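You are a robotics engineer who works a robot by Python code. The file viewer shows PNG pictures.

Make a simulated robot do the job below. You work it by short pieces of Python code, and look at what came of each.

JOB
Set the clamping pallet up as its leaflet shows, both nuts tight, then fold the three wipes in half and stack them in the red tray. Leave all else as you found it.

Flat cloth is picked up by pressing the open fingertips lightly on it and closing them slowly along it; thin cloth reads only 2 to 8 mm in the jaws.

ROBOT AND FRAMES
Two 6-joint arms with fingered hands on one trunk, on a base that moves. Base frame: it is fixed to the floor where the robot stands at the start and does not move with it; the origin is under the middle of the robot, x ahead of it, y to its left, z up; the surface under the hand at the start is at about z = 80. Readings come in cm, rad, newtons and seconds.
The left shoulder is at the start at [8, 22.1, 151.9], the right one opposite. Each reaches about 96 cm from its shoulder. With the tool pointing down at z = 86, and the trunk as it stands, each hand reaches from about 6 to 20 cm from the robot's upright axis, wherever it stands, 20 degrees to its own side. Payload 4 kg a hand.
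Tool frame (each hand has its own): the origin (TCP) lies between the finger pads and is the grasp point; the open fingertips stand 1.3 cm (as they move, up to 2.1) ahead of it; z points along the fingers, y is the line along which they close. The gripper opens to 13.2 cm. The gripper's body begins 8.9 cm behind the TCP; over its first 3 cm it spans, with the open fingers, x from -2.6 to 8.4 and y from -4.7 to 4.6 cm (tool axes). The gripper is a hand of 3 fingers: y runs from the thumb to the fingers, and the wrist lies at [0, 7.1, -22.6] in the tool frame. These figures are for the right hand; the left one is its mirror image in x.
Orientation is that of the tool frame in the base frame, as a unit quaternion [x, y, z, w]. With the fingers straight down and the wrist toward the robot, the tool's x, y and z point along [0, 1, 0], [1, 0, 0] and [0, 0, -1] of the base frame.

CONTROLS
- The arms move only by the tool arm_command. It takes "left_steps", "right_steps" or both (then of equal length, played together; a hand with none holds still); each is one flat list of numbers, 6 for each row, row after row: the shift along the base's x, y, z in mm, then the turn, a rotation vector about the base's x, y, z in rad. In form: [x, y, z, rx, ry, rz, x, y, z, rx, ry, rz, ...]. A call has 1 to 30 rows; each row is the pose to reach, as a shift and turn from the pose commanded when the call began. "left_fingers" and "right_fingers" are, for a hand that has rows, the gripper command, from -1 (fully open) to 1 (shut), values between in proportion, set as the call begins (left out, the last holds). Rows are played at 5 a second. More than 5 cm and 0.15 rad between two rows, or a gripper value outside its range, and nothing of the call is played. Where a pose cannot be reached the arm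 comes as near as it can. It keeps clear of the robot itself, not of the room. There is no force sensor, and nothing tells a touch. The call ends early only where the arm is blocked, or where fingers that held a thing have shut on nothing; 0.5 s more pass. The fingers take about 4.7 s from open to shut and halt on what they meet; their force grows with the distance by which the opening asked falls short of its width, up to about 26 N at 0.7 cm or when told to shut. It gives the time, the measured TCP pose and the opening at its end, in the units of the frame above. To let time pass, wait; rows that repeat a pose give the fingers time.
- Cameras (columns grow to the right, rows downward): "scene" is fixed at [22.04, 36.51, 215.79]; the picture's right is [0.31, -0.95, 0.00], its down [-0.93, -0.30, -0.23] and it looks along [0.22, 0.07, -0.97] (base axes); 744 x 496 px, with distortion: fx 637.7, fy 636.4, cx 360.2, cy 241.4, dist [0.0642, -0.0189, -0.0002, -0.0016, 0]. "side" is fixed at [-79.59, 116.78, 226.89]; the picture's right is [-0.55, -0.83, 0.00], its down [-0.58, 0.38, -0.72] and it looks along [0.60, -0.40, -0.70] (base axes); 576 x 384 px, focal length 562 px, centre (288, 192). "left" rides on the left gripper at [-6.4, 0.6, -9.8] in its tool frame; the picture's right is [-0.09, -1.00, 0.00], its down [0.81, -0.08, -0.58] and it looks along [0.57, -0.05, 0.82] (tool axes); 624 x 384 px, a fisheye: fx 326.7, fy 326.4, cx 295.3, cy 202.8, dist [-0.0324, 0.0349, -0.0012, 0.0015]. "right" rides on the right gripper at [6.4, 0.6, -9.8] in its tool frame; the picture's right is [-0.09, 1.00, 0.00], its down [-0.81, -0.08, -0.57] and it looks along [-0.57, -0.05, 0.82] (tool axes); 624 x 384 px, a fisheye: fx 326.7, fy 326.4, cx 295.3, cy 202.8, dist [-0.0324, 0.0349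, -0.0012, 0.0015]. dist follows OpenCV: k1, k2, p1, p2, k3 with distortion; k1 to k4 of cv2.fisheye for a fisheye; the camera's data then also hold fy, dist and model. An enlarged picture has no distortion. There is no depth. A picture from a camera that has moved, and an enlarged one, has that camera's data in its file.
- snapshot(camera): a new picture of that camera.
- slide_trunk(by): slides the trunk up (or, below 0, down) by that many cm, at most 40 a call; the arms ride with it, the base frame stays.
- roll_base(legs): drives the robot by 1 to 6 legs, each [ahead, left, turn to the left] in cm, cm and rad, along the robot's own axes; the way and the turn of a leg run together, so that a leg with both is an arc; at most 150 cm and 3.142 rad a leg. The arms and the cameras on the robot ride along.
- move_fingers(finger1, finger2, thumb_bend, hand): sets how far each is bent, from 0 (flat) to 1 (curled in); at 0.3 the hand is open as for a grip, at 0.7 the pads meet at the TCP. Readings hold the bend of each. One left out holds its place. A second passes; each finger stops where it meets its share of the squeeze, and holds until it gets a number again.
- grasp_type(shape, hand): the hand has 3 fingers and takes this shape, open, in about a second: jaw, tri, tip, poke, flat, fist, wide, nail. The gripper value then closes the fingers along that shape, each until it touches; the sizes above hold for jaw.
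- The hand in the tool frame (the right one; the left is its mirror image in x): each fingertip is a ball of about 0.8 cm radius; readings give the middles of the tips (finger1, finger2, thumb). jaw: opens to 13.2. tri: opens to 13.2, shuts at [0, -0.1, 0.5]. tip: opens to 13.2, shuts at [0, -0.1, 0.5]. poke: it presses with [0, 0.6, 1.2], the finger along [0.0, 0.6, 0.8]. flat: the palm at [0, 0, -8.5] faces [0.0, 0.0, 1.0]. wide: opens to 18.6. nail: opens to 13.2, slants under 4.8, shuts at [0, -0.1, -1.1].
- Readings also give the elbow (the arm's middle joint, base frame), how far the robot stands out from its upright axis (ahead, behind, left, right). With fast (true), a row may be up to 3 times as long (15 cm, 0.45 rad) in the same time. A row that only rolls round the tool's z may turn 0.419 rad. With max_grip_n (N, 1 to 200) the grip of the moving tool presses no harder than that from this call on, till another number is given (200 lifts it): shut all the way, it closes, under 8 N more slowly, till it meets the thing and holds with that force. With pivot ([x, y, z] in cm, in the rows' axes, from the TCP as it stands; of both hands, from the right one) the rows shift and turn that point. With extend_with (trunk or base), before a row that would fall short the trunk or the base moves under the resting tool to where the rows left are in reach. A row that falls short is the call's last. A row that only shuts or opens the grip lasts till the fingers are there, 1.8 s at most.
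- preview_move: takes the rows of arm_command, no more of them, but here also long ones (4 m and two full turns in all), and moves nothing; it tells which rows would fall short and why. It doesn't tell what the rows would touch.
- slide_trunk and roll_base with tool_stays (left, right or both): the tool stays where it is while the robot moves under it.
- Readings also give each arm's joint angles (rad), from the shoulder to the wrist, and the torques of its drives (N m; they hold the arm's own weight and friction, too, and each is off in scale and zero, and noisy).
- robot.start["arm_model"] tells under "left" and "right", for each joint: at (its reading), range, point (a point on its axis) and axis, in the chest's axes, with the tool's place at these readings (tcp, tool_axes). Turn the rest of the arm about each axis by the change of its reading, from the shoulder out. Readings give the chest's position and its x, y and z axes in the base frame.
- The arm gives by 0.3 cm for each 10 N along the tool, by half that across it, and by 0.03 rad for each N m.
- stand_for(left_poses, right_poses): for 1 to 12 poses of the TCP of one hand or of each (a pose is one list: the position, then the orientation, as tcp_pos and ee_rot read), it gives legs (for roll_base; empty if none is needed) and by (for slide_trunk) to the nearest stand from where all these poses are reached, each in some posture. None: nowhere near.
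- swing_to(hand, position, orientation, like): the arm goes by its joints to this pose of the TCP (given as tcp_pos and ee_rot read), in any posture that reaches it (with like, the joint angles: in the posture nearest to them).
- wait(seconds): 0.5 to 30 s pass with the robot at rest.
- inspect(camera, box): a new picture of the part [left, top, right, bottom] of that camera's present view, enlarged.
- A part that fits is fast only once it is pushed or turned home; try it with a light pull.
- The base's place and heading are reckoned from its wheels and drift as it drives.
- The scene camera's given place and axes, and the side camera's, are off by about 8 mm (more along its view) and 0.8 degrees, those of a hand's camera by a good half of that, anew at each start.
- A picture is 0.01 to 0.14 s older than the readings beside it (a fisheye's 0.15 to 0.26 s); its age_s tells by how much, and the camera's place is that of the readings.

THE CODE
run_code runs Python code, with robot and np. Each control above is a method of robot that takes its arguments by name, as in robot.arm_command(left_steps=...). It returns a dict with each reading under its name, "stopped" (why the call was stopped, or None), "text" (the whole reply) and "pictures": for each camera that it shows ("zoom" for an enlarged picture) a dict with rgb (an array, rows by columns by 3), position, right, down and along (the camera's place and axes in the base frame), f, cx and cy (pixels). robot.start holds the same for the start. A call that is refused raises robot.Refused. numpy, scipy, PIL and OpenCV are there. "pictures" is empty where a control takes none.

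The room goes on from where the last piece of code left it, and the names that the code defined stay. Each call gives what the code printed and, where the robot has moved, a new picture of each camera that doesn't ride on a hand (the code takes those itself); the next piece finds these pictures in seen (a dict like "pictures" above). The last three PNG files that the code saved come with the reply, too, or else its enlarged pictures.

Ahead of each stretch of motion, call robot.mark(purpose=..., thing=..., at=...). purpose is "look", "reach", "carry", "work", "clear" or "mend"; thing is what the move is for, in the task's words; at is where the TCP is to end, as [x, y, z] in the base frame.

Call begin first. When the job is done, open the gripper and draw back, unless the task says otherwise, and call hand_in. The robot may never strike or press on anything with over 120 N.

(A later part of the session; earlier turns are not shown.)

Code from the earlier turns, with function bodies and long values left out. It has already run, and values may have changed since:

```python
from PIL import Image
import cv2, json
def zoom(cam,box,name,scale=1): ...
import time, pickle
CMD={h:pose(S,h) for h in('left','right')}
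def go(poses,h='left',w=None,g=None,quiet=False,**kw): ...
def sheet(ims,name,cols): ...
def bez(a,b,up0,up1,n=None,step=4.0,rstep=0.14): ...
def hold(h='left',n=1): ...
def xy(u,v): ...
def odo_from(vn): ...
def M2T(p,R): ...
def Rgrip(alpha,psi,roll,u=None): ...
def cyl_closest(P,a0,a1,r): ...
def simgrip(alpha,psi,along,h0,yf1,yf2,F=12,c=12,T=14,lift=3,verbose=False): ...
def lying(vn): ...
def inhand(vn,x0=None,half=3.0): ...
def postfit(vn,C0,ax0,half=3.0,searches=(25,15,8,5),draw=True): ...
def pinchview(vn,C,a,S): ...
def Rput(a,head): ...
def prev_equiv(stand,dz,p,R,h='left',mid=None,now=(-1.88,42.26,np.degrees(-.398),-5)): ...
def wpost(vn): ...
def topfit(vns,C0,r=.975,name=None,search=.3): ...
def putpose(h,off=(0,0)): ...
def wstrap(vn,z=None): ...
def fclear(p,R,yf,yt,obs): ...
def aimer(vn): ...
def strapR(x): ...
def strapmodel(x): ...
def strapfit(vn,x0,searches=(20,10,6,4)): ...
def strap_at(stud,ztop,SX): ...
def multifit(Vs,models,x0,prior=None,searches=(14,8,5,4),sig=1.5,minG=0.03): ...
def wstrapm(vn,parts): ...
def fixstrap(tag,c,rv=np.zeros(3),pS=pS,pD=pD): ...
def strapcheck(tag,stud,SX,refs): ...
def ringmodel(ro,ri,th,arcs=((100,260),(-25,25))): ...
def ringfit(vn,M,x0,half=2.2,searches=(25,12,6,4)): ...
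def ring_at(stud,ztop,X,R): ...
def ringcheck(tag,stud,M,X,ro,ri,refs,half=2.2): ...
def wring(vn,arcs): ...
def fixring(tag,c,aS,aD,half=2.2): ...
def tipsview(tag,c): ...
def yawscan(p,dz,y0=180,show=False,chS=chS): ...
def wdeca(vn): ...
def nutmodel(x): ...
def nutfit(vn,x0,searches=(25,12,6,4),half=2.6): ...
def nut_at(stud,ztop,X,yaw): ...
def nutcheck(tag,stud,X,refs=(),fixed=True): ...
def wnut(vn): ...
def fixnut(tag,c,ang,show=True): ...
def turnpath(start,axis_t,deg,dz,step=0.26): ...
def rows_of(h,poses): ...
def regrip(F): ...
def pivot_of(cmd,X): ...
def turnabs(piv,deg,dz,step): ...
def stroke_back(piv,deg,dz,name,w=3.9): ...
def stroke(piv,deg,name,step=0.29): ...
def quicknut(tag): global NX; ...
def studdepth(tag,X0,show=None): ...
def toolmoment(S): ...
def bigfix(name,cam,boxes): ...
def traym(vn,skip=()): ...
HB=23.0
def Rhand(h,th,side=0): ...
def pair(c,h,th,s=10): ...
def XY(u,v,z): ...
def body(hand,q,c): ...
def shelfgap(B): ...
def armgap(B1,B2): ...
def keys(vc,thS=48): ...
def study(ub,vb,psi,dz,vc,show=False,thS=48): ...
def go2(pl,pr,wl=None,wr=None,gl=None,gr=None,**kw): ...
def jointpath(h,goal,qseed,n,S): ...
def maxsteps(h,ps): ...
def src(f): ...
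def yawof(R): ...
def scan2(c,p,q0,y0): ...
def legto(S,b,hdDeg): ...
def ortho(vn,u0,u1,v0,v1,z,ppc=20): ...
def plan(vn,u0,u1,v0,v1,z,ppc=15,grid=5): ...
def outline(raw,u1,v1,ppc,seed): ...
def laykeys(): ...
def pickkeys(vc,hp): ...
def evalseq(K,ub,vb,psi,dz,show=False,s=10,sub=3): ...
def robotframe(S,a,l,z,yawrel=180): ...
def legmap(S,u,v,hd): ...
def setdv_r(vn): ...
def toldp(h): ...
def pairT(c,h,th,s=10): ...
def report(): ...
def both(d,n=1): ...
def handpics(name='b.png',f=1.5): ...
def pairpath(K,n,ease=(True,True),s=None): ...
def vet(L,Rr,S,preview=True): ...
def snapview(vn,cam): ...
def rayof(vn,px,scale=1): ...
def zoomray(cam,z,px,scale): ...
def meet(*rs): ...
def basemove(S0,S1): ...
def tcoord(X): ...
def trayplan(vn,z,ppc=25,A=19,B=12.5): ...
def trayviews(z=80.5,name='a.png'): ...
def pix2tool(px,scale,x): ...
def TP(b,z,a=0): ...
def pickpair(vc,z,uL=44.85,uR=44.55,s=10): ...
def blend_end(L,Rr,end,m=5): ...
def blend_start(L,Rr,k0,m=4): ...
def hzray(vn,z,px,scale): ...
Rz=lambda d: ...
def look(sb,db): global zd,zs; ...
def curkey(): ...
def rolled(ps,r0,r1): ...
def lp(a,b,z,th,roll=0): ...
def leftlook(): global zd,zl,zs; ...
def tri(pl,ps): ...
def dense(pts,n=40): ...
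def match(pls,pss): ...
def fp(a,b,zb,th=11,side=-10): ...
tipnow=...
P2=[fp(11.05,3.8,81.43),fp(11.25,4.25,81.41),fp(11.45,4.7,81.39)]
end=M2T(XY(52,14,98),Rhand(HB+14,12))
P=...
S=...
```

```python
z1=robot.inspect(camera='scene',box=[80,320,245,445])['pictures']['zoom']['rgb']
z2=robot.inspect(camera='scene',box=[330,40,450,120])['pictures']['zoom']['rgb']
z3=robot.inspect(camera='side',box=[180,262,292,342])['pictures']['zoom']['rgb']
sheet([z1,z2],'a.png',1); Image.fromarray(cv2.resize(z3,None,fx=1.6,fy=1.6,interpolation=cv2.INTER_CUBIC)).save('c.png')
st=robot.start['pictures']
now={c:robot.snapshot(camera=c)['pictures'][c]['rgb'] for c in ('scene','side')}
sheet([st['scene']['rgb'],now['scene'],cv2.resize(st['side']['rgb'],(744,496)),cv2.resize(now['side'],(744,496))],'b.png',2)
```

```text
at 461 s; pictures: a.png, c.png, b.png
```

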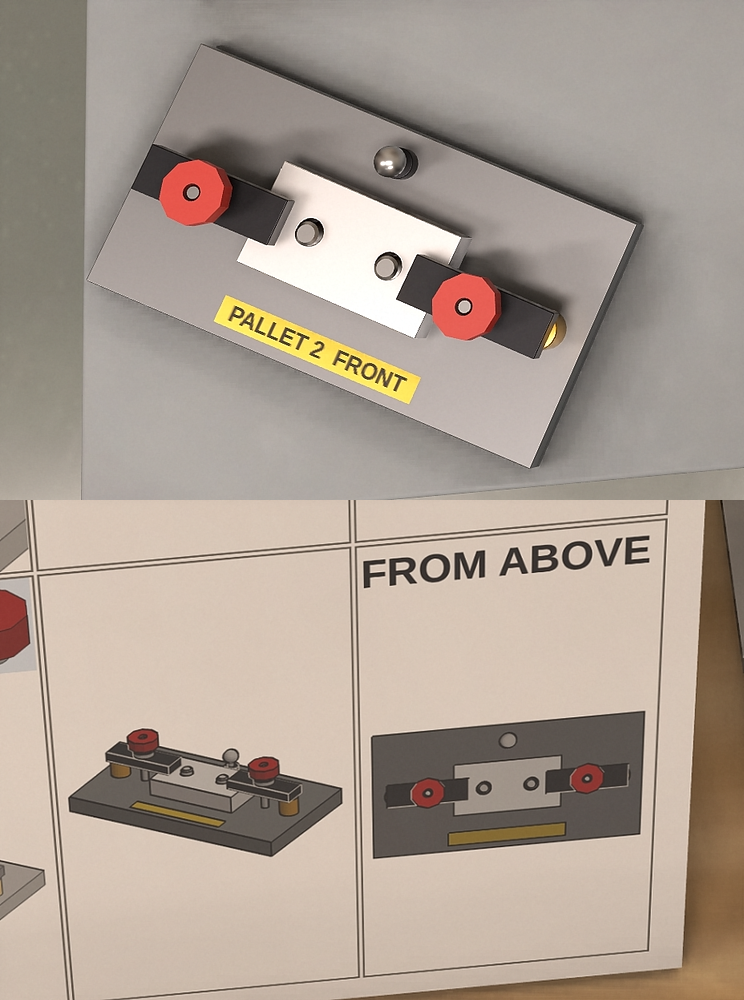

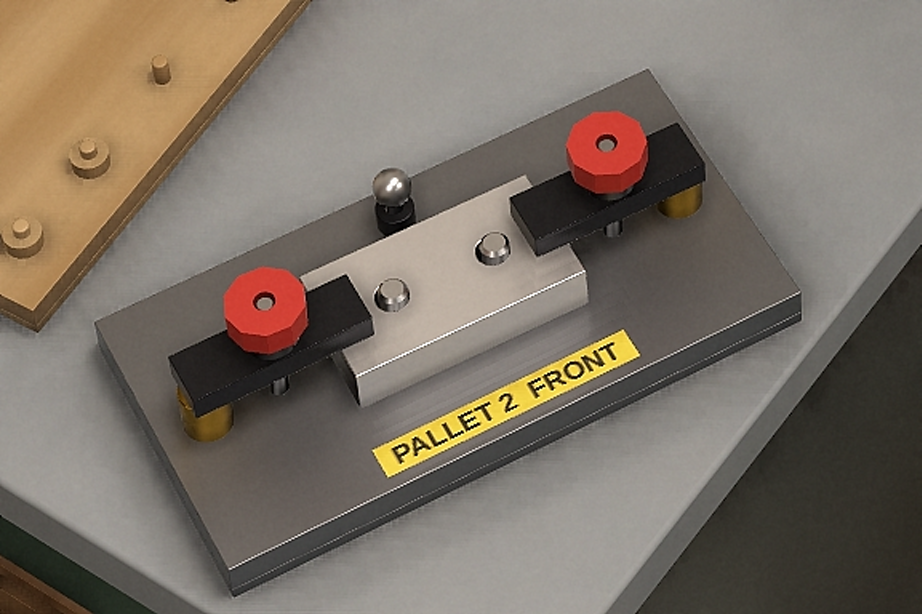

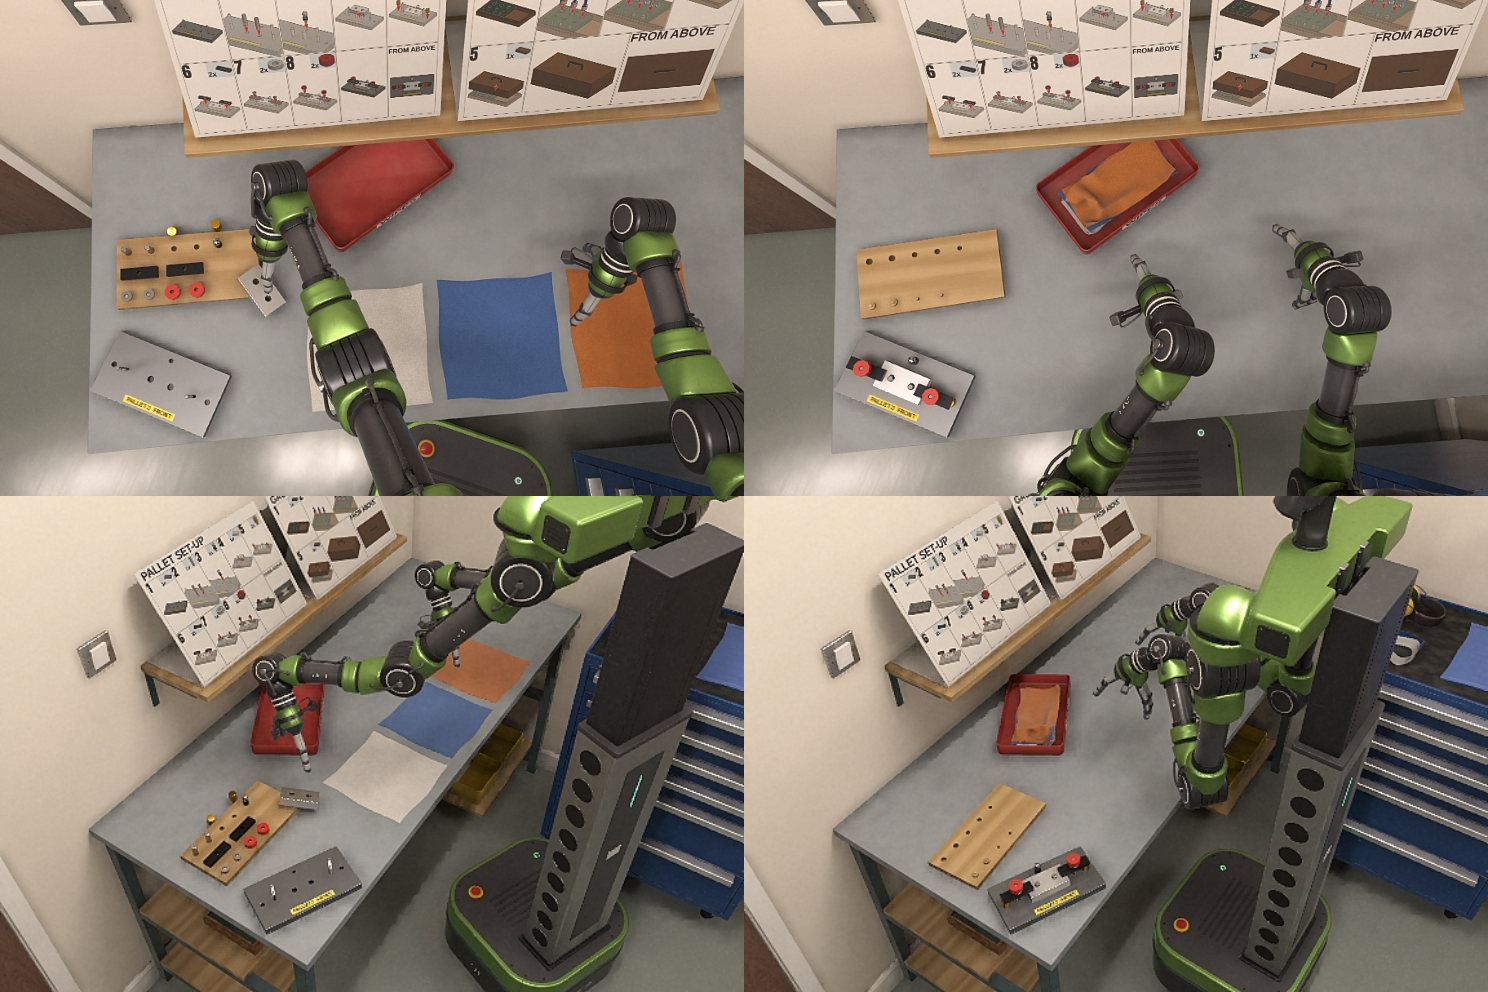

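Request:
hand_in()

```text
Handed in.
```

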